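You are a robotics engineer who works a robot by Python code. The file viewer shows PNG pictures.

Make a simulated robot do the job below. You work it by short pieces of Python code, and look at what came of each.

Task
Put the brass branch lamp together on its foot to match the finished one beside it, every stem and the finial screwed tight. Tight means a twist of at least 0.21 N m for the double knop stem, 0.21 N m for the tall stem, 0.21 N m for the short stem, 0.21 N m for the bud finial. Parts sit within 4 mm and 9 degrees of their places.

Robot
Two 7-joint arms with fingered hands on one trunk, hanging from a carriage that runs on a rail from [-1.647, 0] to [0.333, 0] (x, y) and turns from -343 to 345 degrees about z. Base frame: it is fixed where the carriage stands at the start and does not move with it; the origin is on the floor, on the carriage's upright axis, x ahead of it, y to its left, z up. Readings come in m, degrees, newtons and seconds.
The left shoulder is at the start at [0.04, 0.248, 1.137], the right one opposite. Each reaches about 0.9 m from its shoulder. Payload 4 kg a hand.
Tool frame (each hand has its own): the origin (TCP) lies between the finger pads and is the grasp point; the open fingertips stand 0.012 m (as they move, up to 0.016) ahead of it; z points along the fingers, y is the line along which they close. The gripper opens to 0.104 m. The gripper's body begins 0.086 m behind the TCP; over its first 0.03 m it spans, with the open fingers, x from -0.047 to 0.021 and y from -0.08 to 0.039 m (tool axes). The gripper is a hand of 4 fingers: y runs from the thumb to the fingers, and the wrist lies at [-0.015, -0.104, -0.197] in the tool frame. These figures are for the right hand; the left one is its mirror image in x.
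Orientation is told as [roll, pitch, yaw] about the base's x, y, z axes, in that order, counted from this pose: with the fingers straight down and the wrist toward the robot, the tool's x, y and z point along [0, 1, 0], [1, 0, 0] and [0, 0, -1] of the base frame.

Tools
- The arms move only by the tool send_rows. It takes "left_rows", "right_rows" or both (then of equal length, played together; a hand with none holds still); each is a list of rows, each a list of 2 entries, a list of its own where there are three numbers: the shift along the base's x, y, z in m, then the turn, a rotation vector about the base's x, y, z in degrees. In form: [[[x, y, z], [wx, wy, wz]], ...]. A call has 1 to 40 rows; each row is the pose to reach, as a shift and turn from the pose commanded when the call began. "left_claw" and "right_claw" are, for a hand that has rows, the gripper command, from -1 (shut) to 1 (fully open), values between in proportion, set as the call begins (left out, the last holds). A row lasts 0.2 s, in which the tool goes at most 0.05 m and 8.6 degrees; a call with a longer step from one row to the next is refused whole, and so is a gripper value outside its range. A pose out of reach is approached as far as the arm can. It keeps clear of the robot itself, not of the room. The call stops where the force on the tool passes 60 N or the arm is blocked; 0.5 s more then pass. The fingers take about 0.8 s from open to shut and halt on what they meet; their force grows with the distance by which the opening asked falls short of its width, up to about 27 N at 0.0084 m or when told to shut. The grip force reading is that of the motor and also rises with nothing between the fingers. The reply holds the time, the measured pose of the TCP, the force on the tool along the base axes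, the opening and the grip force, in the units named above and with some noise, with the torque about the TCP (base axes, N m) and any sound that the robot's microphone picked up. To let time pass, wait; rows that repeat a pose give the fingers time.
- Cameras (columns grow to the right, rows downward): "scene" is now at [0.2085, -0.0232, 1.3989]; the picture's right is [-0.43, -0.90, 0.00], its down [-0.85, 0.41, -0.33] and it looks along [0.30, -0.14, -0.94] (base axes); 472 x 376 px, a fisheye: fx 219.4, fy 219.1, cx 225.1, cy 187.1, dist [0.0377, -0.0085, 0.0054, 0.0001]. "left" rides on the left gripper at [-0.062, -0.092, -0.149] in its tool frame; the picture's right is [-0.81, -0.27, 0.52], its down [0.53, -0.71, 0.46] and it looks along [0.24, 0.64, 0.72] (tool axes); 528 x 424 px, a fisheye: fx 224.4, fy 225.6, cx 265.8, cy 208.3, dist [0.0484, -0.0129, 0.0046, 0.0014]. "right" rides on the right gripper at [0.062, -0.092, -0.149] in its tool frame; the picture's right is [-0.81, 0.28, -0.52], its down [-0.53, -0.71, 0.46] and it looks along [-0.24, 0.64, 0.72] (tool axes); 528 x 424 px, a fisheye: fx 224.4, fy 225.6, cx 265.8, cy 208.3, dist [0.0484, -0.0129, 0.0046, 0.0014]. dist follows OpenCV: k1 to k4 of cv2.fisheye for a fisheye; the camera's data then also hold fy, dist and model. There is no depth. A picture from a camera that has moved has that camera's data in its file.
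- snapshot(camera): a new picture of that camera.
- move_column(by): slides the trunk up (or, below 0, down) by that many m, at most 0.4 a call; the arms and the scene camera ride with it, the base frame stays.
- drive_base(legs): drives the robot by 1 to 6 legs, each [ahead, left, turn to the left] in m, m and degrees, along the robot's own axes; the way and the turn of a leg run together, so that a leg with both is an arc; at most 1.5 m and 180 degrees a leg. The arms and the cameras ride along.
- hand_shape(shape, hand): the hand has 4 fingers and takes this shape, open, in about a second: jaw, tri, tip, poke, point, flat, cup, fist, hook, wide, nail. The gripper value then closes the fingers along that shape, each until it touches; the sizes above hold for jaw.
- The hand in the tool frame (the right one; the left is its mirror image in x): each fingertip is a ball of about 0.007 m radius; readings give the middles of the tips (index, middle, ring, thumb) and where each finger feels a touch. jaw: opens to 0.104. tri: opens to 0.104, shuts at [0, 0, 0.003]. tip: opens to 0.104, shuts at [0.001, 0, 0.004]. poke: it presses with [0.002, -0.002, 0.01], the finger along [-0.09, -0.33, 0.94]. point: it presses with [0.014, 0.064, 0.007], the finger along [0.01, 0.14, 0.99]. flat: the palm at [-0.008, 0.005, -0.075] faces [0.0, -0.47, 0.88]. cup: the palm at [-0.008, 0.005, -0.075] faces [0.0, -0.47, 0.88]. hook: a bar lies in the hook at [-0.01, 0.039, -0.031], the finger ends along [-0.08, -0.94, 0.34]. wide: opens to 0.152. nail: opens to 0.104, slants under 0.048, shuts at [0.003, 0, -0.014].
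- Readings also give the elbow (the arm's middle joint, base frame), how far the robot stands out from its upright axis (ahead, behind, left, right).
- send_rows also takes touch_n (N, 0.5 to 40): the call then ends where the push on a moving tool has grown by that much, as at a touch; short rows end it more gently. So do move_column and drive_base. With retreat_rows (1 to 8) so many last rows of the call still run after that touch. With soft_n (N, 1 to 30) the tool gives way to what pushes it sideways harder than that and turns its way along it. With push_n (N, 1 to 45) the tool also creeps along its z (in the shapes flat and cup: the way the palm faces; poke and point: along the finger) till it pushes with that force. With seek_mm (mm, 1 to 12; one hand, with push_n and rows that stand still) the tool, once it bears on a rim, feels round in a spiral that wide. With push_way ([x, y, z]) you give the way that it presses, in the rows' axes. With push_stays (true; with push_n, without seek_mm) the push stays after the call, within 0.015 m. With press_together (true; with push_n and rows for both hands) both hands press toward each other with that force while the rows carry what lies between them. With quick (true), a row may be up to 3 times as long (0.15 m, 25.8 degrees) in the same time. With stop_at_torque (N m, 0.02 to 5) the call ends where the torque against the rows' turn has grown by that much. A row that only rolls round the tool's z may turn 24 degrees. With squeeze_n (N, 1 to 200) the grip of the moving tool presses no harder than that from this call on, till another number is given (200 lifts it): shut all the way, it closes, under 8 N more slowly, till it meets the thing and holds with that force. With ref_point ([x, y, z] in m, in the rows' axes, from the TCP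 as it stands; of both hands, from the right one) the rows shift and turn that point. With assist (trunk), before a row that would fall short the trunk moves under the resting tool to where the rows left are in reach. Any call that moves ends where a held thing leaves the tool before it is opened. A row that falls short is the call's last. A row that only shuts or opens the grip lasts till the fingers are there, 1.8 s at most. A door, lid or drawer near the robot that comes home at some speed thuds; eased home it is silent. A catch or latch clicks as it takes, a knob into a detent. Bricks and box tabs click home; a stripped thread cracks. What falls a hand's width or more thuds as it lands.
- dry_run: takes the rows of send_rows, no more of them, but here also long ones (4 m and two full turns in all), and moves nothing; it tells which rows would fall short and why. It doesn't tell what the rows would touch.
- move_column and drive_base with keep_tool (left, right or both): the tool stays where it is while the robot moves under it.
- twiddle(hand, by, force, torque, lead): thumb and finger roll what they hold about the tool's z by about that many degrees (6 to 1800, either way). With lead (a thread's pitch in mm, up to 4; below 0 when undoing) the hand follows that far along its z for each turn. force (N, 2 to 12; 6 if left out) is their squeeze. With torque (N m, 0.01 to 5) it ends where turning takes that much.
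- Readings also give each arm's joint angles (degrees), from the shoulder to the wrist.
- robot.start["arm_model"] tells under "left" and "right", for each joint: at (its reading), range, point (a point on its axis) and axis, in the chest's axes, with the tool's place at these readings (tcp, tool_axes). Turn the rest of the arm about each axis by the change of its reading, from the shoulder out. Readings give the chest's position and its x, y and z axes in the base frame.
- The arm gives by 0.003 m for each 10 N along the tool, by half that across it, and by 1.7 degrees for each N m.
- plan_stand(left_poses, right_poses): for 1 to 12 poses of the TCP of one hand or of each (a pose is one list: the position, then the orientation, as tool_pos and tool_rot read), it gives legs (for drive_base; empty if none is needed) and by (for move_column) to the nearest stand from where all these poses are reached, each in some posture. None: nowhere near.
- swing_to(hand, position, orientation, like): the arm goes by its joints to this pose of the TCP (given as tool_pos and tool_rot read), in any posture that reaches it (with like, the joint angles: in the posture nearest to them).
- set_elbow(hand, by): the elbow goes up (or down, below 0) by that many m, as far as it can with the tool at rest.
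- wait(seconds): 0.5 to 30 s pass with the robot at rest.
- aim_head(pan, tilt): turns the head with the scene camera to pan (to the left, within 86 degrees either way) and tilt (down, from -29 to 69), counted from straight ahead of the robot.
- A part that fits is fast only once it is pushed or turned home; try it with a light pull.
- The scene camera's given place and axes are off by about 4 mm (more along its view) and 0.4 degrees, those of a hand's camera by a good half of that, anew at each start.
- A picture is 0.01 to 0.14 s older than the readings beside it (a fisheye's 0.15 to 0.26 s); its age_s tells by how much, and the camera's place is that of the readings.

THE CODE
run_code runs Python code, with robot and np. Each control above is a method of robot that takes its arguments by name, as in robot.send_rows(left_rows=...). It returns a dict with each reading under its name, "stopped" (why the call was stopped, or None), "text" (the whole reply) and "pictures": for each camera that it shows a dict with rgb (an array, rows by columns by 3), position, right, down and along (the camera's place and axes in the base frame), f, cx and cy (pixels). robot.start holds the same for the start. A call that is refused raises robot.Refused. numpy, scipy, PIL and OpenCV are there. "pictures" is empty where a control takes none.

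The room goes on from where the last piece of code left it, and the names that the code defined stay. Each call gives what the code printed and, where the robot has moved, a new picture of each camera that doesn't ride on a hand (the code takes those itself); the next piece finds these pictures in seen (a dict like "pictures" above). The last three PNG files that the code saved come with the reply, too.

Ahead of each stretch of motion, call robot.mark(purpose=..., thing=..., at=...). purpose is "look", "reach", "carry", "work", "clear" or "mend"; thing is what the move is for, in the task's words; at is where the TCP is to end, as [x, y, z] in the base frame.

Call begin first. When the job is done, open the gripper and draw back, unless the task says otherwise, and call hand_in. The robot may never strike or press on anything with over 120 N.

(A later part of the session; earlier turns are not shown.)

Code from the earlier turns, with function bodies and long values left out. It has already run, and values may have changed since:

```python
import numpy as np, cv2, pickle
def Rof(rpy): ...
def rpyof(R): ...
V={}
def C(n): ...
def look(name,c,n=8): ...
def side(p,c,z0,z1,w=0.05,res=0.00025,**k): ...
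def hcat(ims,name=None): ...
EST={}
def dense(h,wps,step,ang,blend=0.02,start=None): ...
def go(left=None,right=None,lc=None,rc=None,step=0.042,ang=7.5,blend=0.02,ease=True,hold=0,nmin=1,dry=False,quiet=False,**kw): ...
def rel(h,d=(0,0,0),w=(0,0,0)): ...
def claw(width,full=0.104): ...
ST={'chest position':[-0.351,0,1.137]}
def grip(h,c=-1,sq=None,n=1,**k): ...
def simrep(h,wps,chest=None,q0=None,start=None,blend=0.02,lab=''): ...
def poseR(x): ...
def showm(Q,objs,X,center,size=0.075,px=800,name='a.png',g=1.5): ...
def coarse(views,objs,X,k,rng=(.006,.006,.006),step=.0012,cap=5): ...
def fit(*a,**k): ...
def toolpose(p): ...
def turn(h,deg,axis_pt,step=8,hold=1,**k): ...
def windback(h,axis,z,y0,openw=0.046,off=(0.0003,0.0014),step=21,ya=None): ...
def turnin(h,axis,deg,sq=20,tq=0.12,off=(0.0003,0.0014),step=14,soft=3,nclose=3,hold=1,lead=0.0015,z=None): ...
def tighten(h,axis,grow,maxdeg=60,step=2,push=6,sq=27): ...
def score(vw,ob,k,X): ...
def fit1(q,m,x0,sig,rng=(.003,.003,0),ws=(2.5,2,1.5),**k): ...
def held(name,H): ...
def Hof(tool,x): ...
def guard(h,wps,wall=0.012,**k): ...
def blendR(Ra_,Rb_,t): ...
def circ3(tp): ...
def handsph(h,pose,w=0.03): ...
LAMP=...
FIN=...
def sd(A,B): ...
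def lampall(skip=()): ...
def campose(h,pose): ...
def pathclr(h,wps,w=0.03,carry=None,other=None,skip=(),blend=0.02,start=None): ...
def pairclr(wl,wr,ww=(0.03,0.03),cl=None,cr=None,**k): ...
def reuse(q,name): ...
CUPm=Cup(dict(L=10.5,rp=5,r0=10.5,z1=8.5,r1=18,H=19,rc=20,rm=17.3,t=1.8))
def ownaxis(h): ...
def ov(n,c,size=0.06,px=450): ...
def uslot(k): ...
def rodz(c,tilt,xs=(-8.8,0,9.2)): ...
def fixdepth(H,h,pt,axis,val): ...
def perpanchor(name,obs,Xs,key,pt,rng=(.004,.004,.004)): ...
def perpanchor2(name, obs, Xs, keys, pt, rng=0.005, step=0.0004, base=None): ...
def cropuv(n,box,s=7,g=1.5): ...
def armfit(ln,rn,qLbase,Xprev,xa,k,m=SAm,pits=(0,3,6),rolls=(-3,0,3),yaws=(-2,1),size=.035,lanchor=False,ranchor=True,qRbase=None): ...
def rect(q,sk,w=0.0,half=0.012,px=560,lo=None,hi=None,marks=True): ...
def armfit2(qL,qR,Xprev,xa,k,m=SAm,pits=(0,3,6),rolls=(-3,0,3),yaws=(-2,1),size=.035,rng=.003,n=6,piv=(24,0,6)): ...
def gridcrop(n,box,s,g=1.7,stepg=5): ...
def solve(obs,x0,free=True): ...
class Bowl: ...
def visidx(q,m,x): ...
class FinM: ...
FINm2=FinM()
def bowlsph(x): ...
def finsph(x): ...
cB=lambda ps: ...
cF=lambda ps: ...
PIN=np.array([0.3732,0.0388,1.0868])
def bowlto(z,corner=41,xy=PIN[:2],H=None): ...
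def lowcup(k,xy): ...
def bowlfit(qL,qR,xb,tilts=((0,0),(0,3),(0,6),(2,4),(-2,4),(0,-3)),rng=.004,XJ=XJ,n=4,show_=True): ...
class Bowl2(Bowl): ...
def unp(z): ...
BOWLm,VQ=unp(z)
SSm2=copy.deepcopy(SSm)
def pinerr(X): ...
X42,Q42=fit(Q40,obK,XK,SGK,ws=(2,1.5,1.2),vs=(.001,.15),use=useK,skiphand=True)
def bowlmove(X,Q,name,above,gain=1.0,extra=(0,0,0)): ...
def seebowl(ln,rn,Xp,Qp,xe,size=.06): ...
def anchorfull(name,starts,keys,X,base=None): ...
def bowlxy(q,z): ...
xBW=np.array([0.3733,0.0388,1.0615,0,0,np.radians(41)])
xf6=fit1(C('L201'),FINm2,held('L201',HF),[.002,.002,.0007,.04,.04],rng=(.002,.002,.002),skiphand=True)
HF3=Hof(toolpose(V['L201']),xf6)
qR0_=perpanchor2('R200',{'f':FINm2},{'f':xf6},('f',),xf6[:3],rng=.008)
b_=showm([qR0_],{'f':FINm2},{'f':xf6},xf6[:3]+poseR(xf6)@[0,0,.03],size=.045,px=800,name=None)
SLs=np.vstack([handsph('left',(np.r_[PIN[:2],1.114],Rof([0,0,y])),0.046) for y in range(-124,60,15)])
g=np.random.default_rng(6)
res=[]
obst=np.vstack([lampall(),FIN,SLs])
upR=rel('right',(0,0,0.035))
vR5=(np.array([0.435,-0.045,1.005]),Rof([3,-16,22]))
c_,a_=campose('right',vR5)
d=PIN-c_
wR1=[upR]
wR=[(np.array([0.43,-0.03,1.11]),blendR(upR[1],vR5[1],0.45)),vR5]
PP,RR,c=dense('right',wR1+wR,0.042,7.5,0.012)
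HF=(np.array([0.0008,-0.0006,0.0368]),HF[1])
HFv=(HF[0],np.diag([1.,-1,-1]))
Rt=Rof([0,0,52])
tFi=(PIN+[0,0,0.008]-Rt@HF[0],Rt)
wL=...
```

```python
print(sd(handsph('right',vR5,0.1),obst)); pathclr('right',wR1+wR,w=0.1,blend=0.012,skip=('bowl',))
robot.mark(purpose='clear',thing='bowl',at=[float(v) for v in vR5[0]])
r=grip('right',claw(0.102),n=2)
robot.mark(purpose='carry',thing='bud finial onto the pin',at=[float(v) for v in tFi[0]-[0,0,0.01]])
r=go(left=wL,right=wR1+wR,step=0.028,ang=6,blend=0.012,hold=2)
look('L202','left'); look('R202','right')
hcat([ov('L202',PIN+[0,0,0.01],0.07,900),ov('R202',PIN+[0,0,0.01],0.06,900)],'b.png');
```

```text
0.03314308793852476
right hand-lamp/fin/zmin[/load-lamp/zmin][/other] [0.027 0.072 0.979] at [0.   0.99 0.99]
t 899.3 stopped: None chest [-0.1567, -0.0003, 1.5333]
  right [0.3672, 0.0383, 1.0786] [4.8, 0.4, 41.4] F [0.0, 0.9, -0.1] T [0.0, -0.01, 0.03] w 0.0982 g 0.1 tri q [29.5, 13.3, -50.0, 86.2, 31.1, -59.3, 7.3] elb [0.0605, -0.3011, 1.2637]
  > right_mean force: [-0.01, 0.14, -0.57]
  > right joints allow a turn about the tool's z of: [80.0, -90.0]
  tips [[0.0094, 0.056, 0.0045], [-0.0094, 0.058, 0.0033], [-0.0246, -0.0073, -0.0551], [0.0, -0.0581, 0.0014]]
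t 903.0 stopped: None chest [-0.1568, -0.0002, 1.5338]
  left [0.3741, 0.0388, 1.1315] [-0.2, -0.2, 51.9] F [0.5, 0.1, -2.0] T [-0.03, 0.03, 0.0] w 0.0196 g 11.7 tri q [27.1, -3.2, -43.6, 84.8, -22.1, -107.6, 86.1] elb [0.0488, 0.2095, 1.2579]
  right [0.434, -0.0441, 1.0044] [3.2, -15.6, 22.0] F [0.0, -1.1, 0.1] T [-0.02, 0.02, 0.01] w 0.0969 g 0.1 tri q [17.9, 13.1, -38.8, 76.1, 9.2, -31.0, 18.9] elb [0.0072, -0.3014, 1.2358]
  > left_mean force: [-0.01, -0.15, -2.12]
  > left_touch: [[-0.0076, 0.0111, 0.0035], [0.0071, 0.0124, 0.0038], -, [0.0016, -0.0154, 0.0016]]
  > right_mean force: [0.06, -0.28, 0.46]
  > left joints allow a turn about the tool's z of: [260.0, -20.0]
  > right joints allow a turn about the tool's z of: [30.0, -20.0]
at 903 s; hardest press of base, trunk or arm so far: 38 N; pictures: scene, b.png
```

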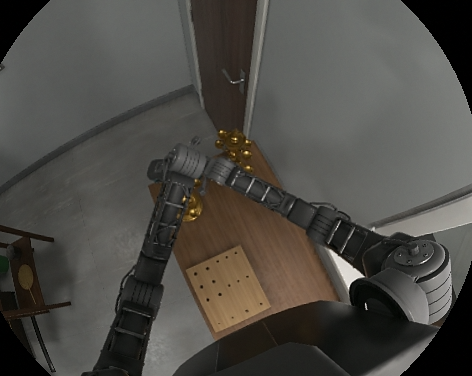

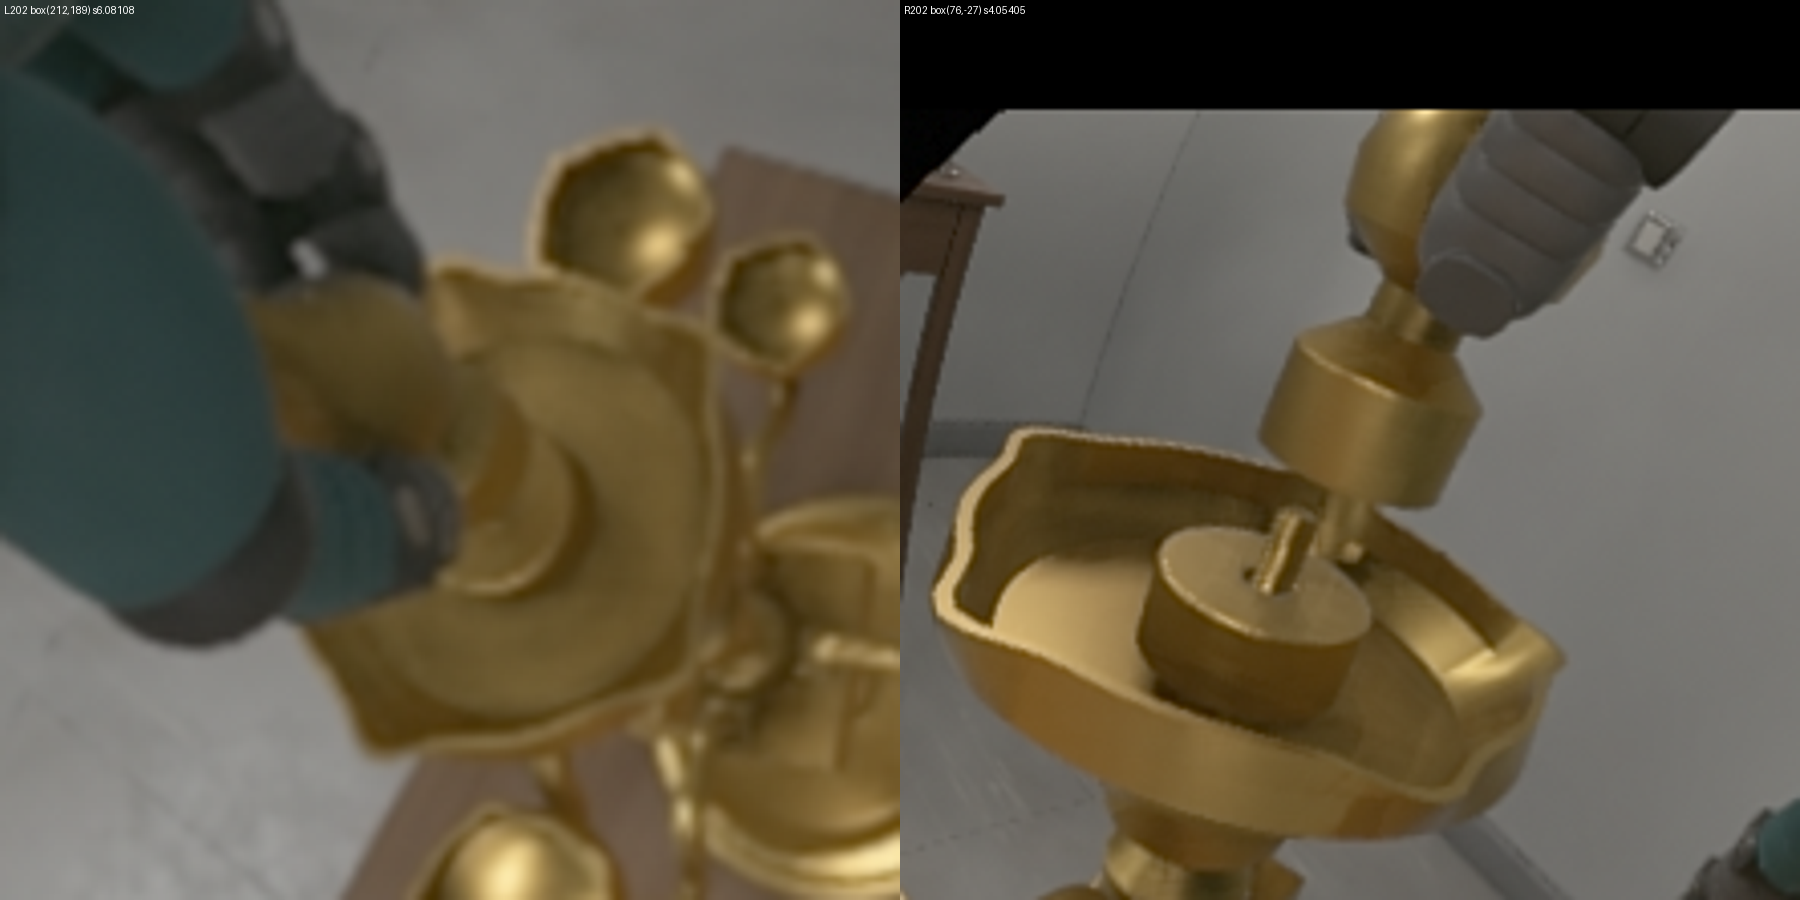

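```python
obF={'b':BOWLm,'s':SSm2,'f':FINm2,'u0':CUPm,'u2':CUPm}
XF={'b':xBW.copy(),'s':X42['s'].copy(),'u0':X42['u0'],'u2':X42['u2']}
xf=held('L202',(HF[0],HFv[1])); XF['f']=xf
qL=perpanchor2('L202',obF,XF,('b','u0','u2'),PIN-[0,0,.015],rng=.006); qR=perpanchor2('R202',obF,XF,('b','s'),PIN-[0,0,.01],rng=.006)
XF['f'][:3]+=qL['position']-C('L202')['position']
XF=coarse([qL,qR],obF,XF,'f',rng=(.004,.004,.003),step=.0006)
SGF={'b':[.0006,.0006,.0004,.01,.01,.03],'s':[.0002,.0002,.0003,.003,.003],'f':[.002,.002,.002,.04,.04],'u0':[.0005]*3+[.01]*3,'u2':[.0005]*3+[.01]*3}
useF={(0,'b'),(0,'f'),(0,'u0'),(0,'u2'),(1,'b'),(1,'s'),(1,'f')}
def finerr(X):
    tip=X['s'][:3]+poseR(X['s'])@[0,0,0.075]; x_=X['f']; e=x_[:3]-tip; ax=poseR(x_)[:,2]; u=tip-qR['position']; u[2]=0; u/=np.linalg.norm(u)
    print('bore off pin tip',np.round(e*1e3,1),'right/along in right view',np.round([e@[u[1],-u[0],0]*1e3,e@u*1e3],1),'axis',np.round(np.degrees(ax[:2]),1),'| bowl off pin',np.round((X['b'][:2]-tip[:2])*1e3,1),'z %.4f corner %.1f'%(X['b'][2],np.degrees(X['b'][5])%72)); return e,ax
X44,Q44=fit([qL,qR],obF,XF,SGF,ws=(3,2,1.5,1.2),vs=(.0015,.15),use=useF,skiphand=True); finerr(X44)
print([np.round((q['position']-C(n)['position'])*1e3,1) for q,n in zip(Q44,('L202','R202'))])
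showm(Q44,obF,X44,PIN+[0,0,.004],size=.045,px=900,name='c.png'); side(Q44[1],PIN,1.065,1.135,0.03,0.00007,g=1.6,lab='R202').save('b.png')
```

```text
L202 shift [ 3.2 -0.2  0. ] score 1415
R202 shift [ 2.7 -2.4  0.7] score 1185
  b [0.3725 0.0387 1.0616] tilt [-0.2  0.2 41.2] sd [0.2 0.3 0.3] [0.2 0.2 0.3]
  s [0.3731 0.0393 1.012 ] tilt [0.4 0.3 0. ] sd [0.2 0.2 0.2] [0.2 0.1 0. ]
  f [0.3765 0.0372 1.0952] tilt [  0.1   0.2 142. ] sd [0.3 0.4 0.3] [0.8 0.8 0. ]
  u0 [0.4382 0.0644 1.0205] tilt [0.7 1.4 2.7] sd [0.3 0.4 0.5] [0.5 0.5 0.6]
  u2 [0.3079 0.0149 1.0209] tilt [   1.2   -1.8 -175.7] sd [0.3 0.3 0.5] [0.5 0.5 0.5]
  pts [(0, 'b', 258, 0.27), (0, 'f', 48, 0.21), (0, 'u0', 62, 0.45), (0, 'u2', 113, 0.47), (1, 'b', 219, 0.32), (1, 's', 73, 0.4), (1, 'f', 33, 0.28)]
bore off pin tip [ 3.  -1.7  8.2] right/along in right view [3.3 0.9] axis [ 0.2 -0.1] | bowl off pin [-0.9 -0.1] z 1.0616 corner 41.2
[array([ 3.2, -0.9, -0.5]), array([ 2.9, -1.8,  0.5])]
at 903 s; hardest press of base, trunk or arm so far: 38 N; pictures: c.png, b.png
```

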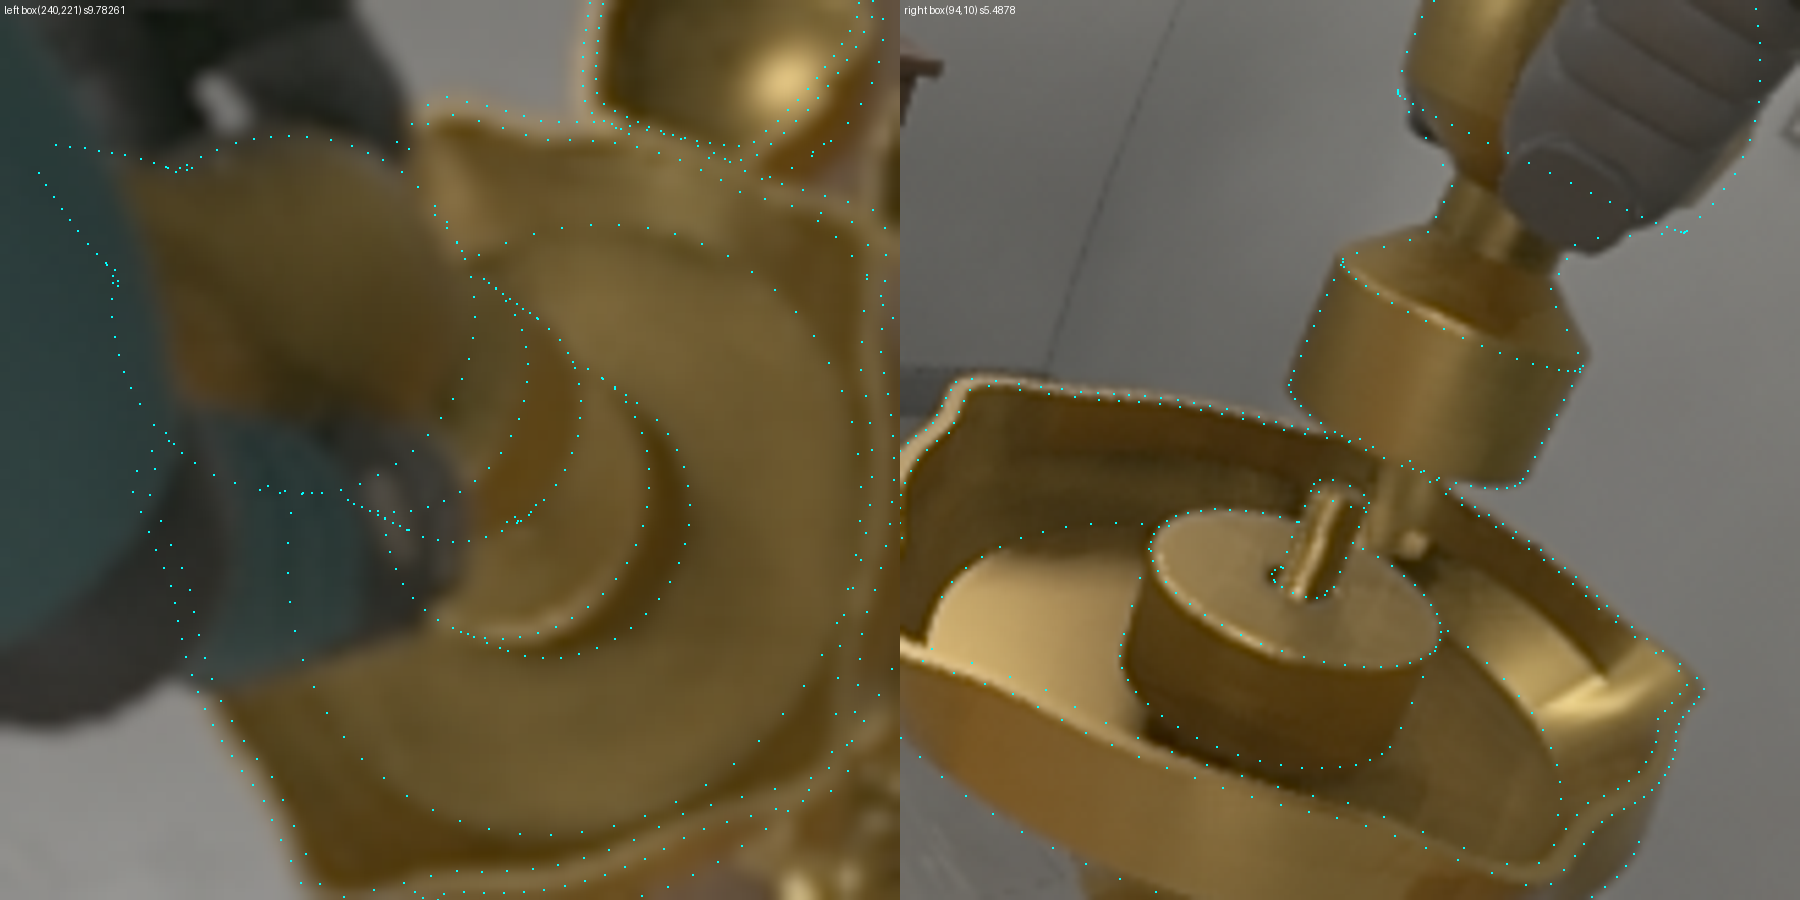

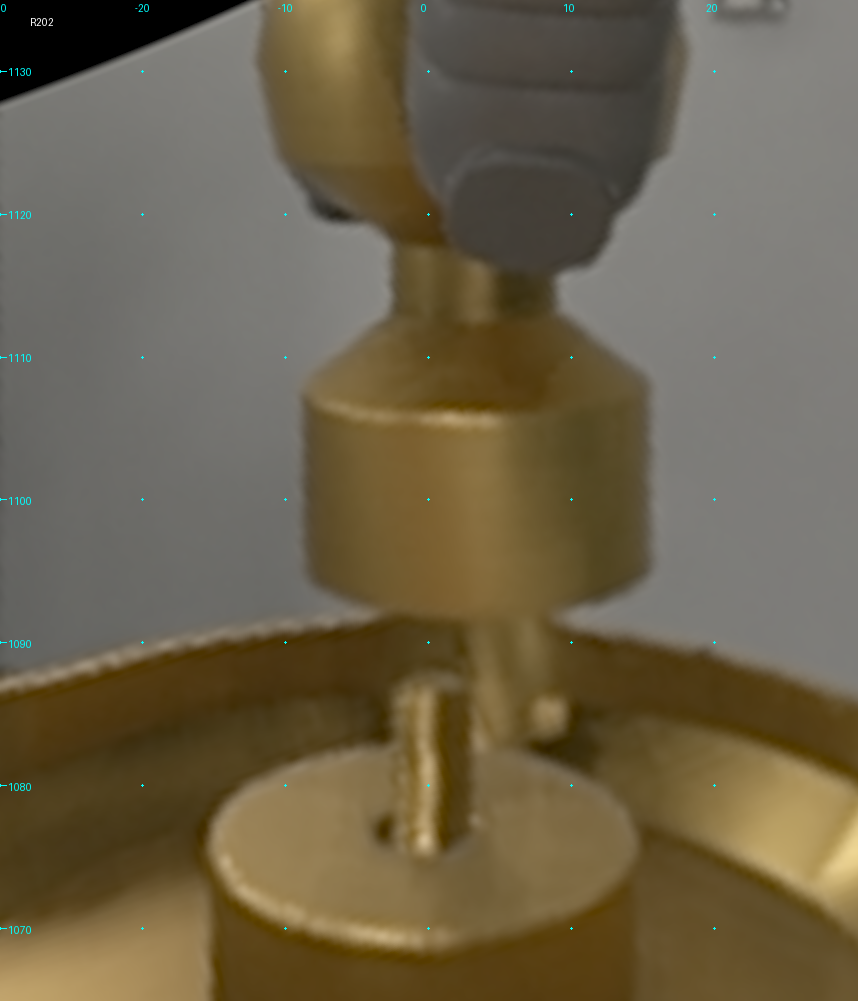

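```python
d=np.array([-0.0029,0.0016,-0.006])
r=go(left=[rel('left',d)],step=0.003,hold=2)
look('L203','left'); look('R203','right')
X=dict(X44); X['f']=X44['f']+np.r_[d,0,0,0]
qL=perpanchor2('L203',obF,X,('b','u0','u2'),PIN-[0,0,.015],rng=.006); qR=reuse(Q44[1],'R203')
X=coarse([qL,qR],obF,X,'f',rng=(.002,.002,.002),step=.0005)
SG=dict(SGF); SG['b']=[.0002]*3+[.002]*3; SG['s']=[.0001]*3+[.001]*2
X45,Q45=fit([qL,qR],obF,X,SG,ws=(2,1.5,1.2),vs=(.001,.12),use=useF,skiphand=True,verbose=False); finerr(X45)
showm(Q45,obF,X45,PIN+[0,0,.004],size=.04,px=900,name='c.png'); side(qR,PIN,1.065,1.135,0.03,0.00007,g=1.6,lab='R203').save('b.png')
```

```text
t 904.3 stopped: None chest [-0.1567, -0.0002, 1.5336]
  left [0.3709, 0.042, 1.1262] [-0.2, -0.2, 51.9] F [-1.1, -0.8, -2.0] T [-0.01, -0.02, -0.02] w 0.0196 g 12.1 tri q [28.2, -1.1, -46.2, 85.1, -18.8, -108.0, 88.7] elb [0.0574, 0.2177, 1.2577]
  > left_mean force: [0.59, 0.24, -1.67]
  > left_touch: [[-0.0071, 0.011, 0.0029], [0.0072, 0.0132, 0.0032], -, [0.0016, -0.0158, 0.0029]]
  > left joints allow a turn about the tool's z of: [260.0, -20.0]
L203 shift [ 1.8 -2.  -0.9] score 1496
bore off pin tip [-1.   0.2  2.7] right/along in right view [-0.9 -0.6] axis [ 0.7 -0.4] | bowl off pin [-0.9 -0.1] z 1.0618 corner 41.2
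at 904 s; hardest press of base, trunk or arm so far: 38 N; pictures: scene, c.png, b.png
```

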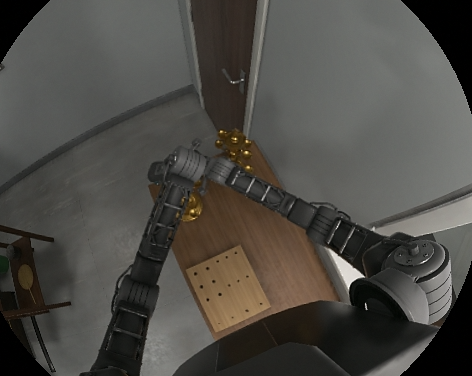

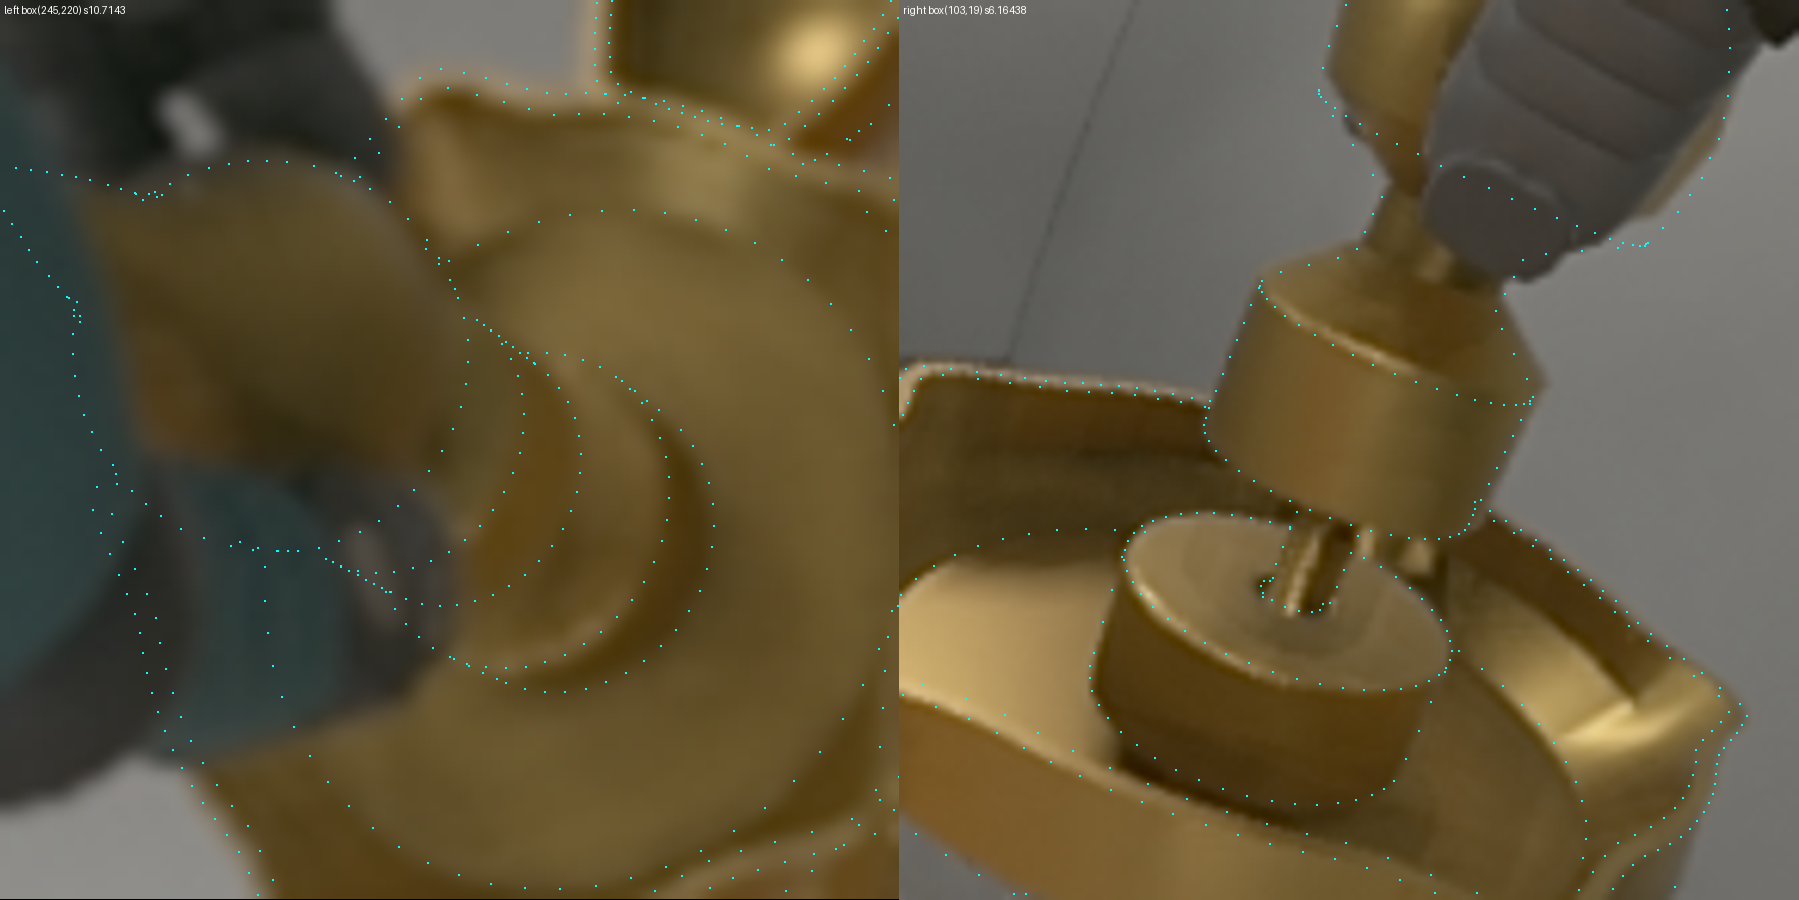

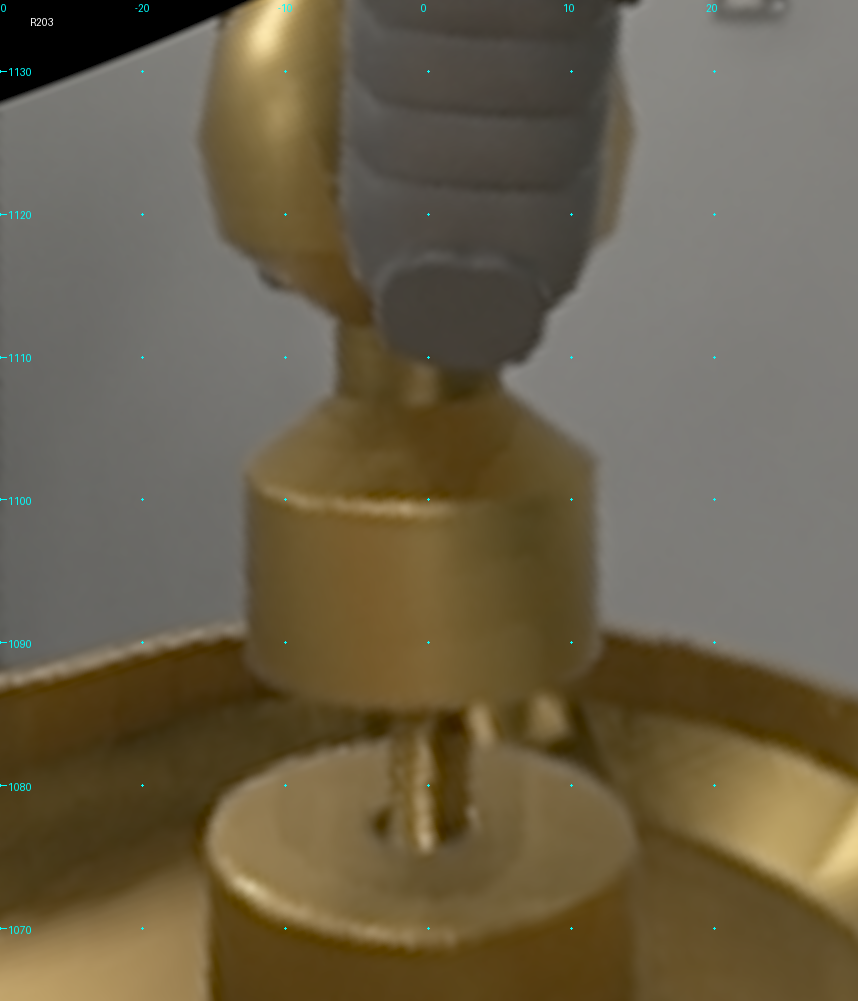

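```python
a1=rel('left',(0.0009,0.0,-0.001))
r=go(left=[a1,(a1[0]-[0,0,0.010],a1[1])],step=0.0012,ease=False,blend=0.0003,touch_n=3)
look('L204','left'); look('R204','right')
side(reuse(Q44[1],'R204'),PIN,1.065,1.135,0.03,0.00007,g=1.6,lab='R204').save('b.png')
```

```text
t 907.1 stopped: stopped in row 10 (left hand): the force on the tool changed by as much as was asked; the commanded pose now lies on the row's line, as far along as the tool got chest [-0.1567, -0.0003, 1.5336]
  left [0.3725, 0.0399, 1.1161] [-0.2, -0.2, 51.9] F [-1.3, -1.7, -2.1] T [0.02, 0.01, 0.04] w 0.019 g 12.2 tri q [27.7, -1.2, -46.2, 83.9, -19.1, -106.8, 89.3] elb [0.0534, 0.2192, 1.2554]
  > left_touch: [[-0.0074, 0.0111, 0.0039], [0.007, 0.0117, 0.0027], -, [0.0002, -0.0164, 0.0023]]
  > left joints allow a turn about the tool's z of: [260.0, -20.0]
  > stopped in row 10 (left hand): the force on the tool changed by as much as was asked; the commanded pose now lies on the row's line, as far along as the tool got
at 908 s; hardest press of base, trunk or arm so far: 38 N; pictures: scene, b.png
```

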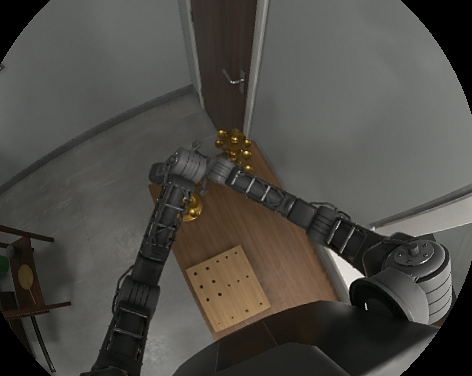

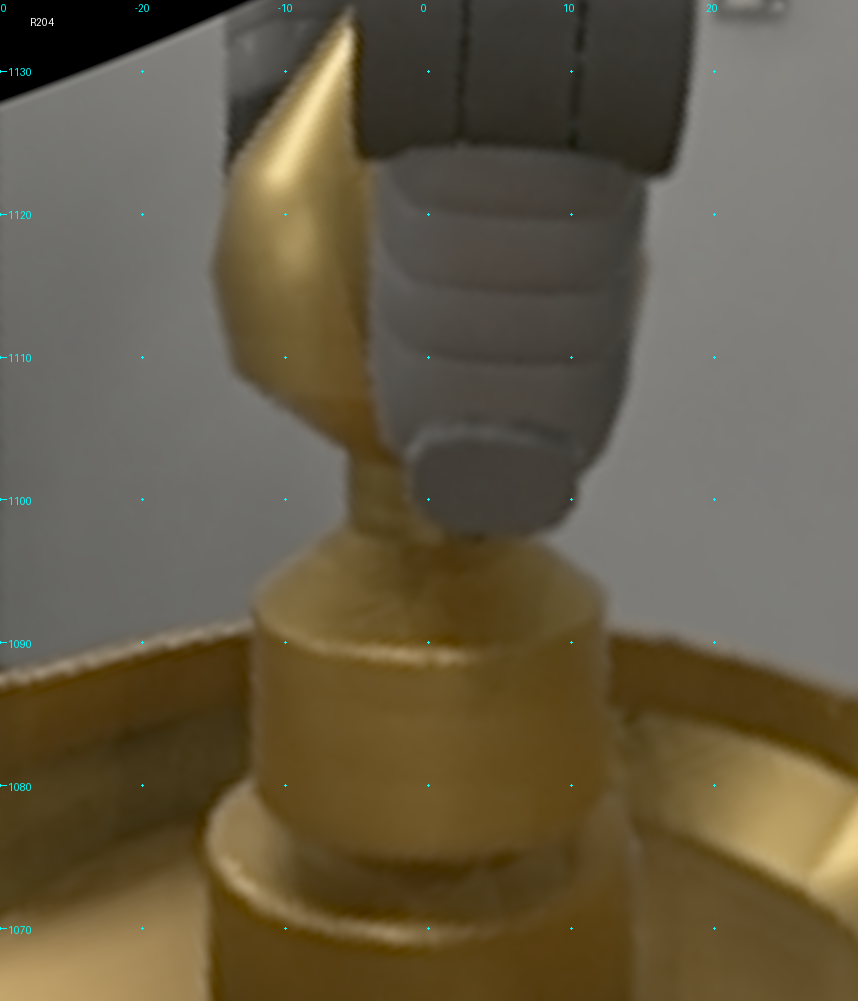

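```python
ax=(EST['left'][0]+EST['left'][1]@np.array([0.001,-0.0007,0]))[:2]; print(ax,ownaxis('left'))
robot.mark(purpose='work',thing='bud finial, screwing it down',at=[float(ax[0]),float(ax[1]),1.113])
r=turn('left',-176,ax,step=10,push_n=5,stop_at_torque=.13,squeeze_n=18,left_claw=-1)
look('R205','right'); print(ownaxis('left'))
side(reuse(Q44[1],'R205'),PIN,1.055,1.135,0.05,0.00008,g=1.6,lab='R205').save('b.png')
```

```text
[0.3713 0.04  ] [0.3711 0.0392]
t 912.3 stopped: None chest [-0.1568, -0.0001, 1.5336]
  left [0.3688, 0.041, 1.1139] [0.3, -0.1, -124.0] F [-4.4, 1.3, 1.8] T [-0.01, 0.04, 0.02] w 0.0189 g 17.8 tri q [52.2, 15.6, -59.3, 61.3, 87.1, -85.7, -89.9] elb [0.1485, 0.3087, 1.3507]
  > left_touch: [[-0.0076, 0.0104, 0.0032], [0.0066, 0.0133, 0.0036], -, [0.0013, -0.0141, 0.0017]]
  > left joints allow a turn about the tool's z of: [90.0, -200.0]
[0.3696 0.0402]
at 912 s; hardest press of base, trunk or arm so far: 38 N; pictures: scene, b.png
```

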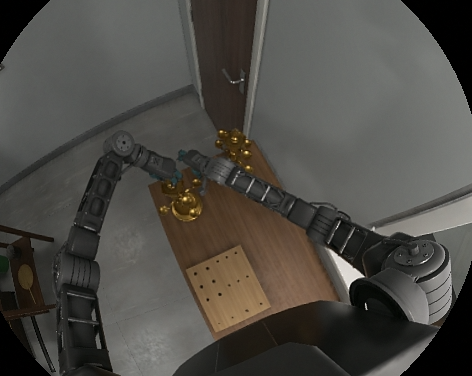

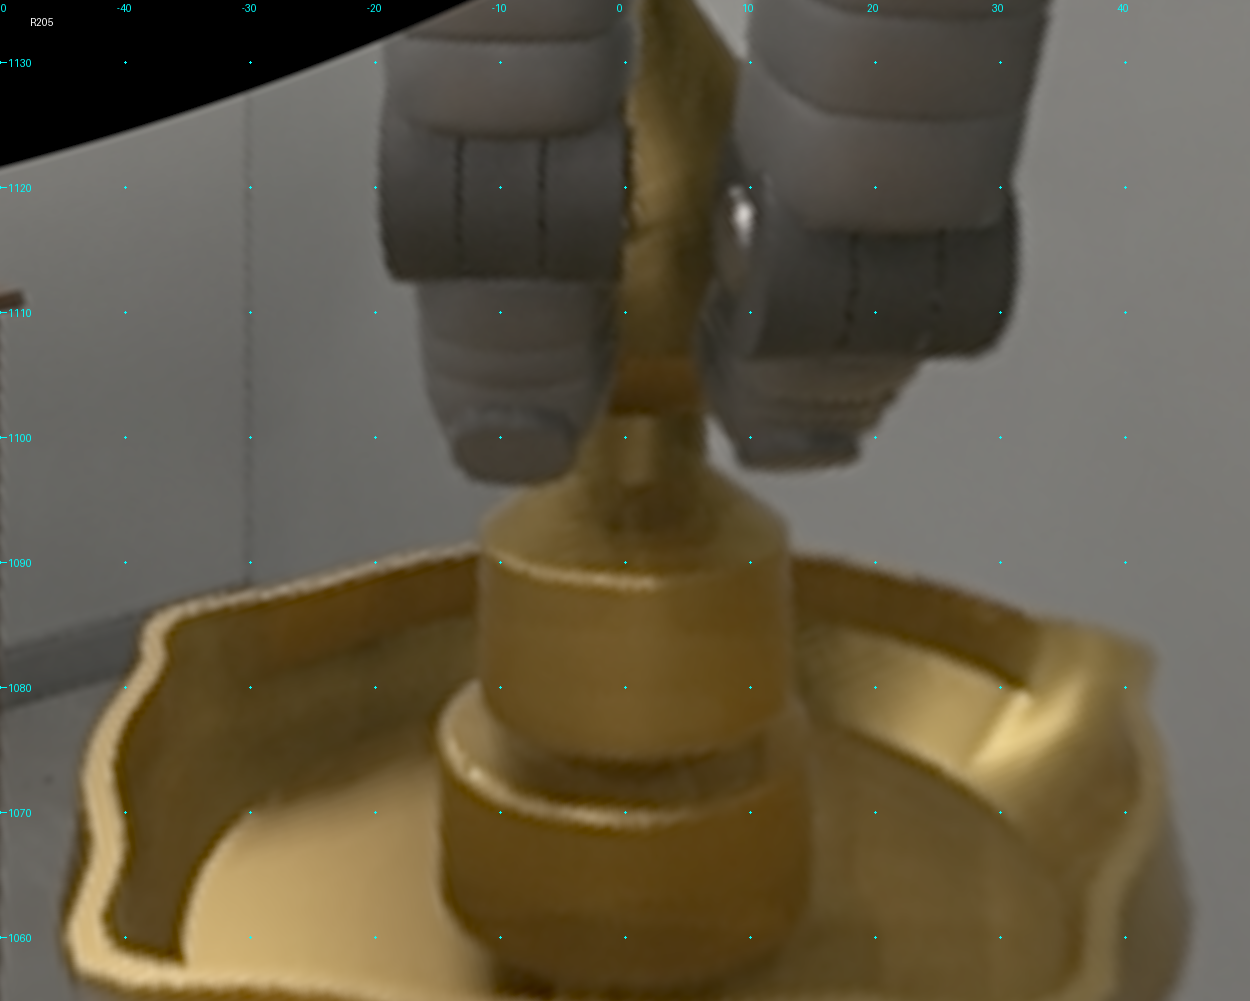

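```python
ax=np.array([0.3704,0.0400]); off=(0.0003,0.0002); z=1.1148
def gap(name):
    look(name,'right'); q=reuse(Q44[1],name); X=dict(X45); X['f']=np.array([0.3733,0.0388,1.079,0,0,0]); X=coarse([q],obF,X,'f',rng=(.001,.001,.003),step=.0003)
    SG={k:[1e-5]*3 for k in obF}; SG['f']=[.0005,.0005,.002,.005,.005]; SG['b']=[.0005,.0005,.0003,.005,.005,.06]
    X,Q=fit([q],obF,X,SG,ws=(2.5,2,1.5,1.2),vs=(.0005,.08),use={(0,'f'),(0,'b')},skiphand=True,verbose=False)
    print('finial over boss %.1f mm, bowl corner %.1f'%((X['f'][2]-X['b'][2])*1e3-BOWLm.par['hb'],np.degrees(X['b'][5])%72)); return X,Q
for i in range(2):
    r=windback('left',ax,z,54,off=off,ya=-124)
    if r['stopped']: break
    r=turnin('left',ax,-178,sq=20,tq=.13,off=off,step=13,soft=None,z=z); print('own axis',np.round(ownaxis('left'),4)); Xg,Qg=gap('R%d'%(206+i)); z-=0.00075
    if r['stopped']: break
side(Qg[0],PIN,1.055,1.135,0.05,0.00008,g=1.6).save('b.png')
```

```text
t 921.6 stopped: None chest [-0.1569, -0.0003, 1.5333]
  left [0.3688, 0.0391, 1.1119] [-0.1, -0.1, -124.3] F [-2.8, 0.7, -1.0] T [0.03, 0.04, 0.06] w 0.0168 g 20.0 tri q [53.3, 15.6, -61.4, 60.4, 88.8, -85.0, -90.2] elb [0.1464, 0.3092, 1.3515]
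  > left_touch: [[-0.0064, 0.0108, 0.003], [0.0071, 0.0117, 0.003], -, [-0.0016, -0.0147, 0.0025]]
  > left joints allow a turn about the tool's z of: [90.0, -200.0]
own axis [0.3691 0.04  ]
finial over boss 2.5 mm, bowl corner 41.3
t 930.3 stopped: None chest [-0.1569, -0.0004, 1.5335]
  left [0.3705, 0.0402, 1.1132] [-0.1, 0.0, -123.9] F [-2.9, -0.8, -0.5] T [-0.06, 0.03, 0.02] w 0.0187 g 19.6 tri q [54.1, 16.3, -63.1, 60.7, 90.3, -84.0, -89.8] elb [0.1499, 0.3107, 1.3587]
  > left_touch: [[-0.0077, 0.0122, 0.0034], [0.0076, 0.0135, 0.0031], -, [-0.0004, -0.0133, 0.0017]]
  > left joints allow a turn about the tool's z of: [90.0, -200.0]
own axis [0.3719 0.0393]
finial over boss 2.1 mm, bowl corner 41.4
at 931 s; hardest press of base, trunk or arm so far: 38 N; pictures: scene, b.png
```

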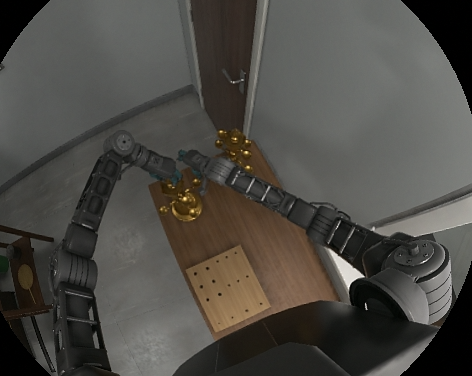

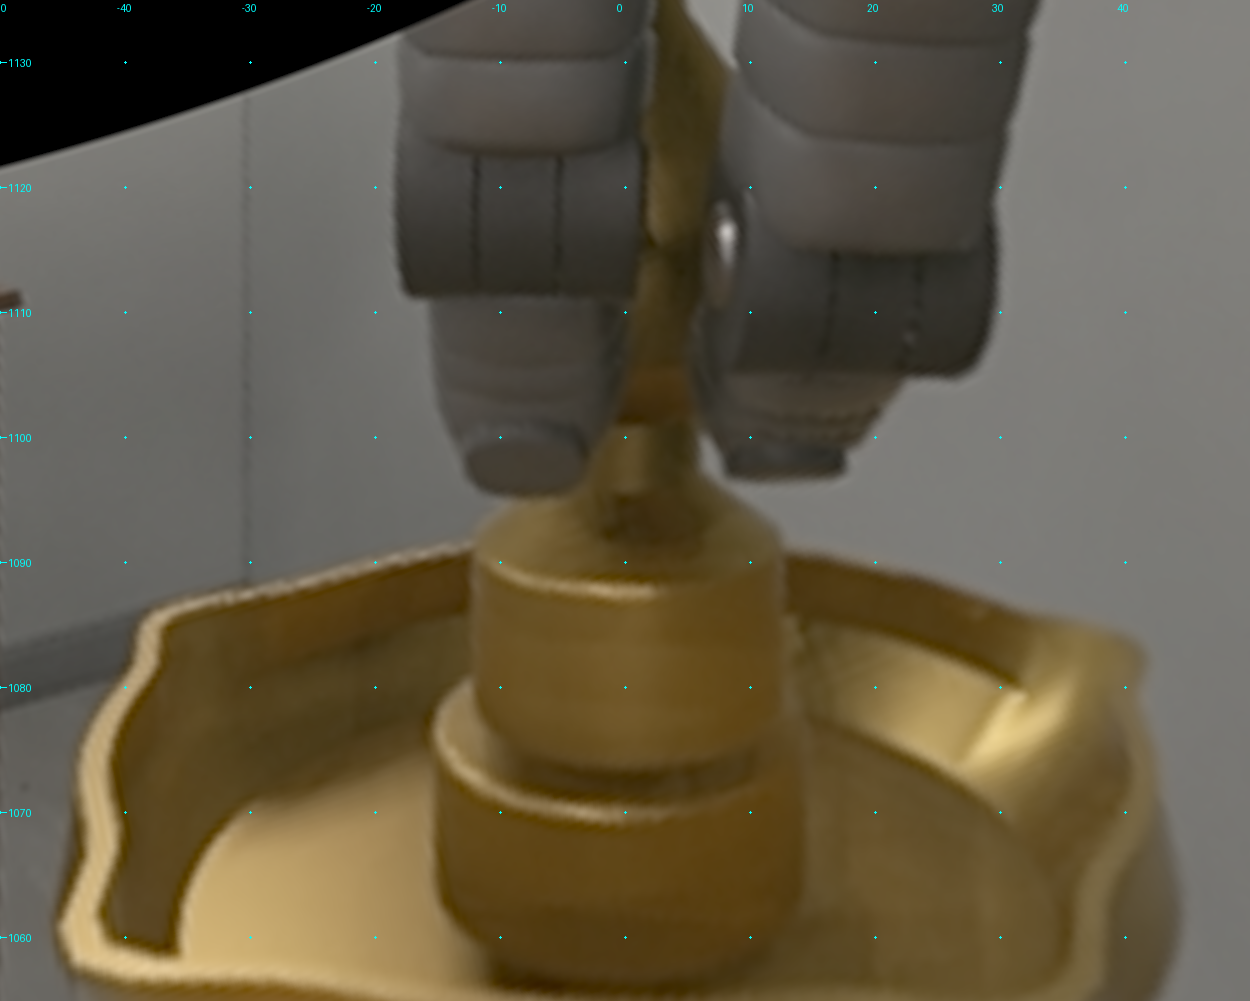

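```python
z=1.1140
for i in range(6):
    r=windback('left',ax,z,54,off=off,ya=-124)
    if r['stopped']: break
    r=turnin('left',ax,-178,sq=20,tq=.13,off=off,step=13,soft=None,z=z,lead=0.001); Xg,Qg=gap('R%d'%(208+i)); z-=0.0005
    if r['stopped']: break
print('own axis',np.round(ownaxis('left'),4))
side(Qg[0],PIN,1.055,1.135,0.05,0.00008,g=1.6).save('b.png')
```

```text
t 939.5 stopped: None chest [-0.1568, -0.0004, 1.5338]
  left [0.371, 0.0409, 1.1134] [-0.1, 0.1, -124.1] F [-0.6, -1.4, -0.4] T [0.0, -0.01, 0.04] w 0.019 g 20.0 tri q [54.0, 16.3, -62.8, 60.8, 90.0, -84.2, -89.9] elb [0.1507, 0.3115, 1.3592]
  > left_touch: [[-0.0064, 0.0116, 0.0019], [0.008, 0.0128, 0.0026], -, [-0.0001, -0.0131, 0.0023]]
  > left joints allow a turn about the tool's z of: [90.0, -200.0]
finial over boss 1.6 mm, bowl corner 41.2
t 948.4 stopped: None chest [-0.156, 0.0006, 1.5354]
  left [0.3697, 0.04, 1.1122] [0.2, 0.2, -123.6] F [0.6, -0.7, -0.2] T [0.01, 0.04, 0.04] w 0.0198 g 13.9 tri q [53.9, 16.5, -63.2, 61.3, 90.1, -83.5, -89.5] elb [0.1488, 0.3128, 1.3589]
  > left_touch: [[-0.0057, 0.0116, 0.0018], [0.0062, 0.0132, 0.0031], -, [0.0012, -0.0142, 0.0019]]
  > left joints allow a turn about the tool's z of: [90.0, -200.0]
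finial over boss 1.0 mm, bowl corner 41.2
t 957.2 stopped: None chest [-0.1567, -0.0002, 1.534]
  left [0.3696, 0.0409, 1.1112] [-0.1, -0.5, -124.4] F [-2.9, 0.9, -1.2] T [-0.03, 0.04, -0.01] w 0.0209 g 20.2 tri q [54.4, 16.0, -63.6, 59.9, 91.0, -84.0, -90.7] elb [0.151, 0.3094, 1.3614]
  > left_touch: [[-0.0075, 0.0118, 0.0023], [0.006, 0.0132, 0.0023], -, [-0.0007, -0.0138, 0.001]]
  > left joints allow a turn about the tool's z of: [90.0, -200.0]
finial over boss 0.6 mm, bowl corner 41.4
t 966.2 stopped: None chest [-0.1562, -0.0004, 1.5327]
  left [0.3703, 0.0407, 1.1126] [0.1, 0.4, -123.6] F [-2.3, 2.4, 0.4] T [0.01, -0.02, 0.04] w 0.0209 g 19.9 tri q [54.6, 16.7, -64.4, 61.3, 90.9, -83.0, -89.2] elb [0.151, 0.3161, 1.3619]
  > left_touch: [[-0.0069, 0.013, 0.0028], [0.0063, 0.0146, 0.0022], -, [-0.0004, -0.0135, 0.0017]]
  > left joints allow a turn about the tool's z of: [90.0, -200.0]
finial over boss -0.2 mm, bowl corner 41.1
t 974.4 stopped: stopped in row 13 (left hand): the torque grew by the amount asked; the commanded pose is now the measured one chest [-0.1559, -0.0006, 1.5338]
  left [0.3688, 0.0398, 1.1107] [0.0, 0.0, -53.9] F [-1.5, -0.6, 0.2] T [-0.01, -0.03, 0.12] w 0.0197 g 19.8 tri q [40.2, 31.4, -60.9, 94.6, 50.9, -54.2, -2.8] elb [0.0829, 0.3955, 1.3232]
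  > left_touch: [[-0.0058, 0.0117, 0.0034], [0.0076, 0.0133, 0.0033], -, [-0.001, -0.0135, 0.0023]]
  > left joints allow a turn about the tool's z of: [160.0, -130.0]
  > stopped in row 13 (left hand): the torque grew by the amount asked; the commanded pose is now the measured one
finial over boss 0.1 mm, bowl corner 42.9
own axis [0.3703 0.0411]
at 975 s; hardest press of base, trunk or arm so far: 38 N; pictures: scene, b.png
```

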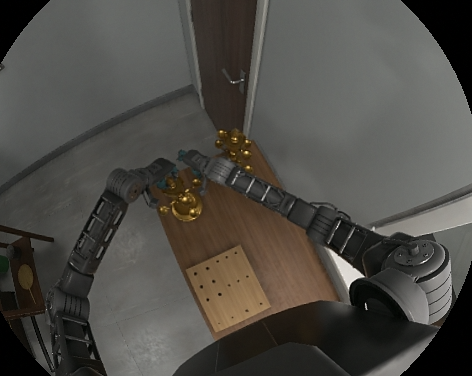

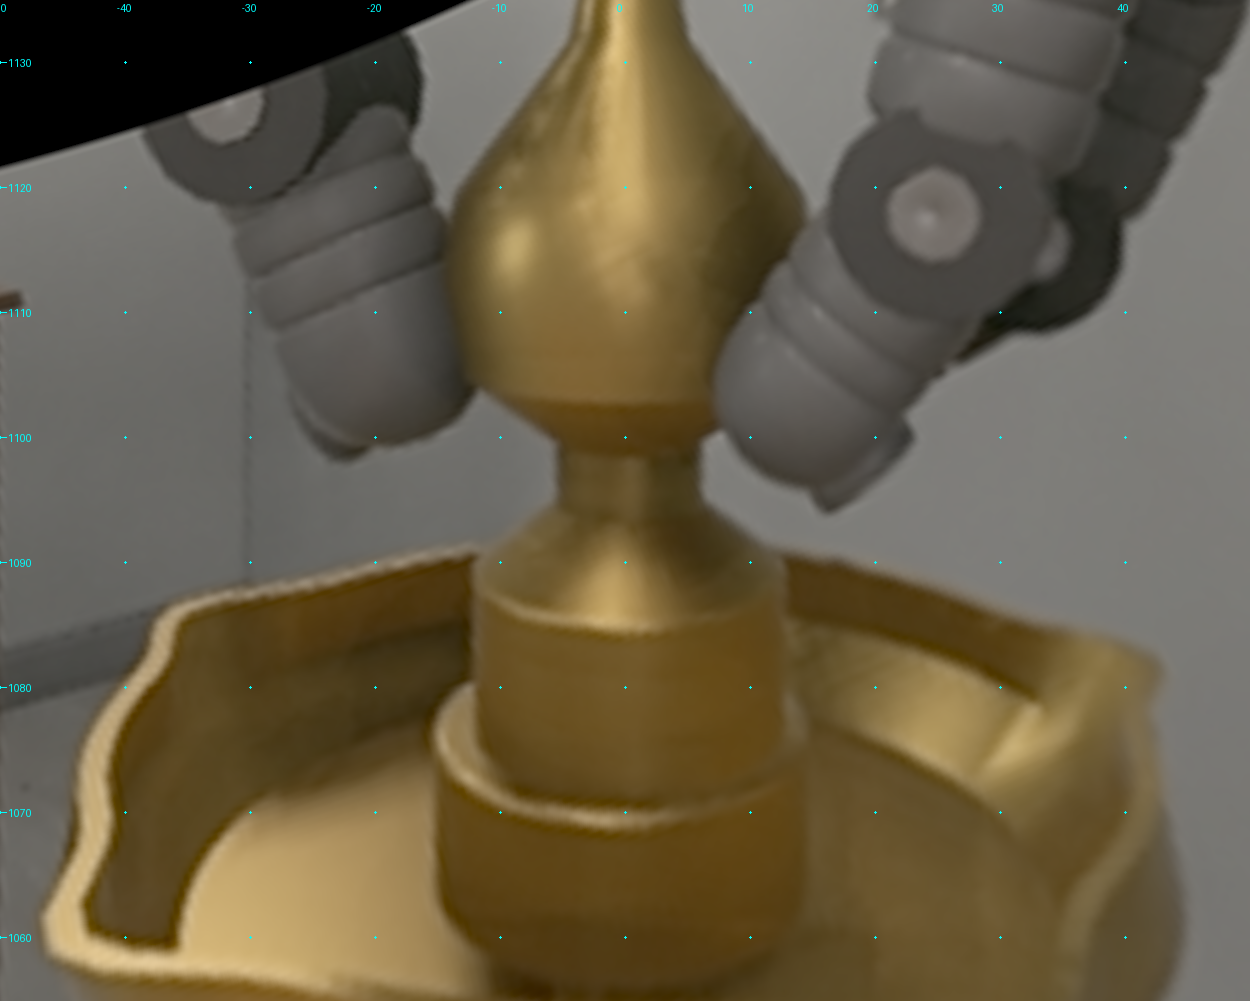

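```python
def corner(name):
    q=reuse(Q44[1],name); o=[]
    for c_ in range(26,46,2):
        X=dict(X45); X['f']=np.array([0.3733,0.0388,1.0775,0,0,0]); X['b']=X45['b'].copy(); X['b'][5]=np.radians(c_)
        SG={k:[1e-5]*3 for k in obF}; SG['b']=[.0005,.0005,.0003,.005,.005,.02]
        X,Q=fit([q],obF,X,SG,ws=(1.5,1.2),vs=(.0004,.05),use={(0,'b')},skiphand=True,verbose=False); o.append((score(Q,obF,'b',X),np.degrees(X['b'][5]),X,Q))
    o.sort(key=lambda t:-t[0]); print(name,[(round(t[0]),round(float(t[1]),1)) for t in o[:4]]); return o[0][2:]
corner('R211'); corner('R212')
robot.mark(purpose='work',thing='bud finial, tightening it',at=[float(v) for v in EST['left'][0]])
r=tighten('left',np.array([0.3702,0.0404]),0.2,maxdeg=30,step=2,push=None,sq=27)
print(r['left_torque'])
```

```text
R211 [(999, 41.6), (956, 40.4), (944, 43.9), (880, 35.9)]
R212 [(957, 38.7), (949, 38.2), (942, 37.8), (912, 42.3)]
t 980.2 stopped: None chest [-0.1561, -0.0007, 1.5338]
  left [0.368, 0.0413, 1.111] [0.1, -0.1, -83.8] F [-4.3, 0.4, -0.7] T [0.0, -0.02, 0.33] w 0.0176 g 27.2 tri q [45.7, 28.5, -61.7, 83.2, 77.4, -60.3, -45.7] elb [0.1055, 0.3765, 1.3364]
  > left_touch: [[-0.0073, 0.0108, 0.0026], [0.0072, 0.0145, 0.003], -, [0.0004, -0.013, 0.0025]]
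  > left joints allow a turn about the tool's z of: [130.0, -160.0]
[0.0, -0.02, 0.33]
at 980 s; hardest press of base, trunk or arm so far: 38 N; pictures: scene
```

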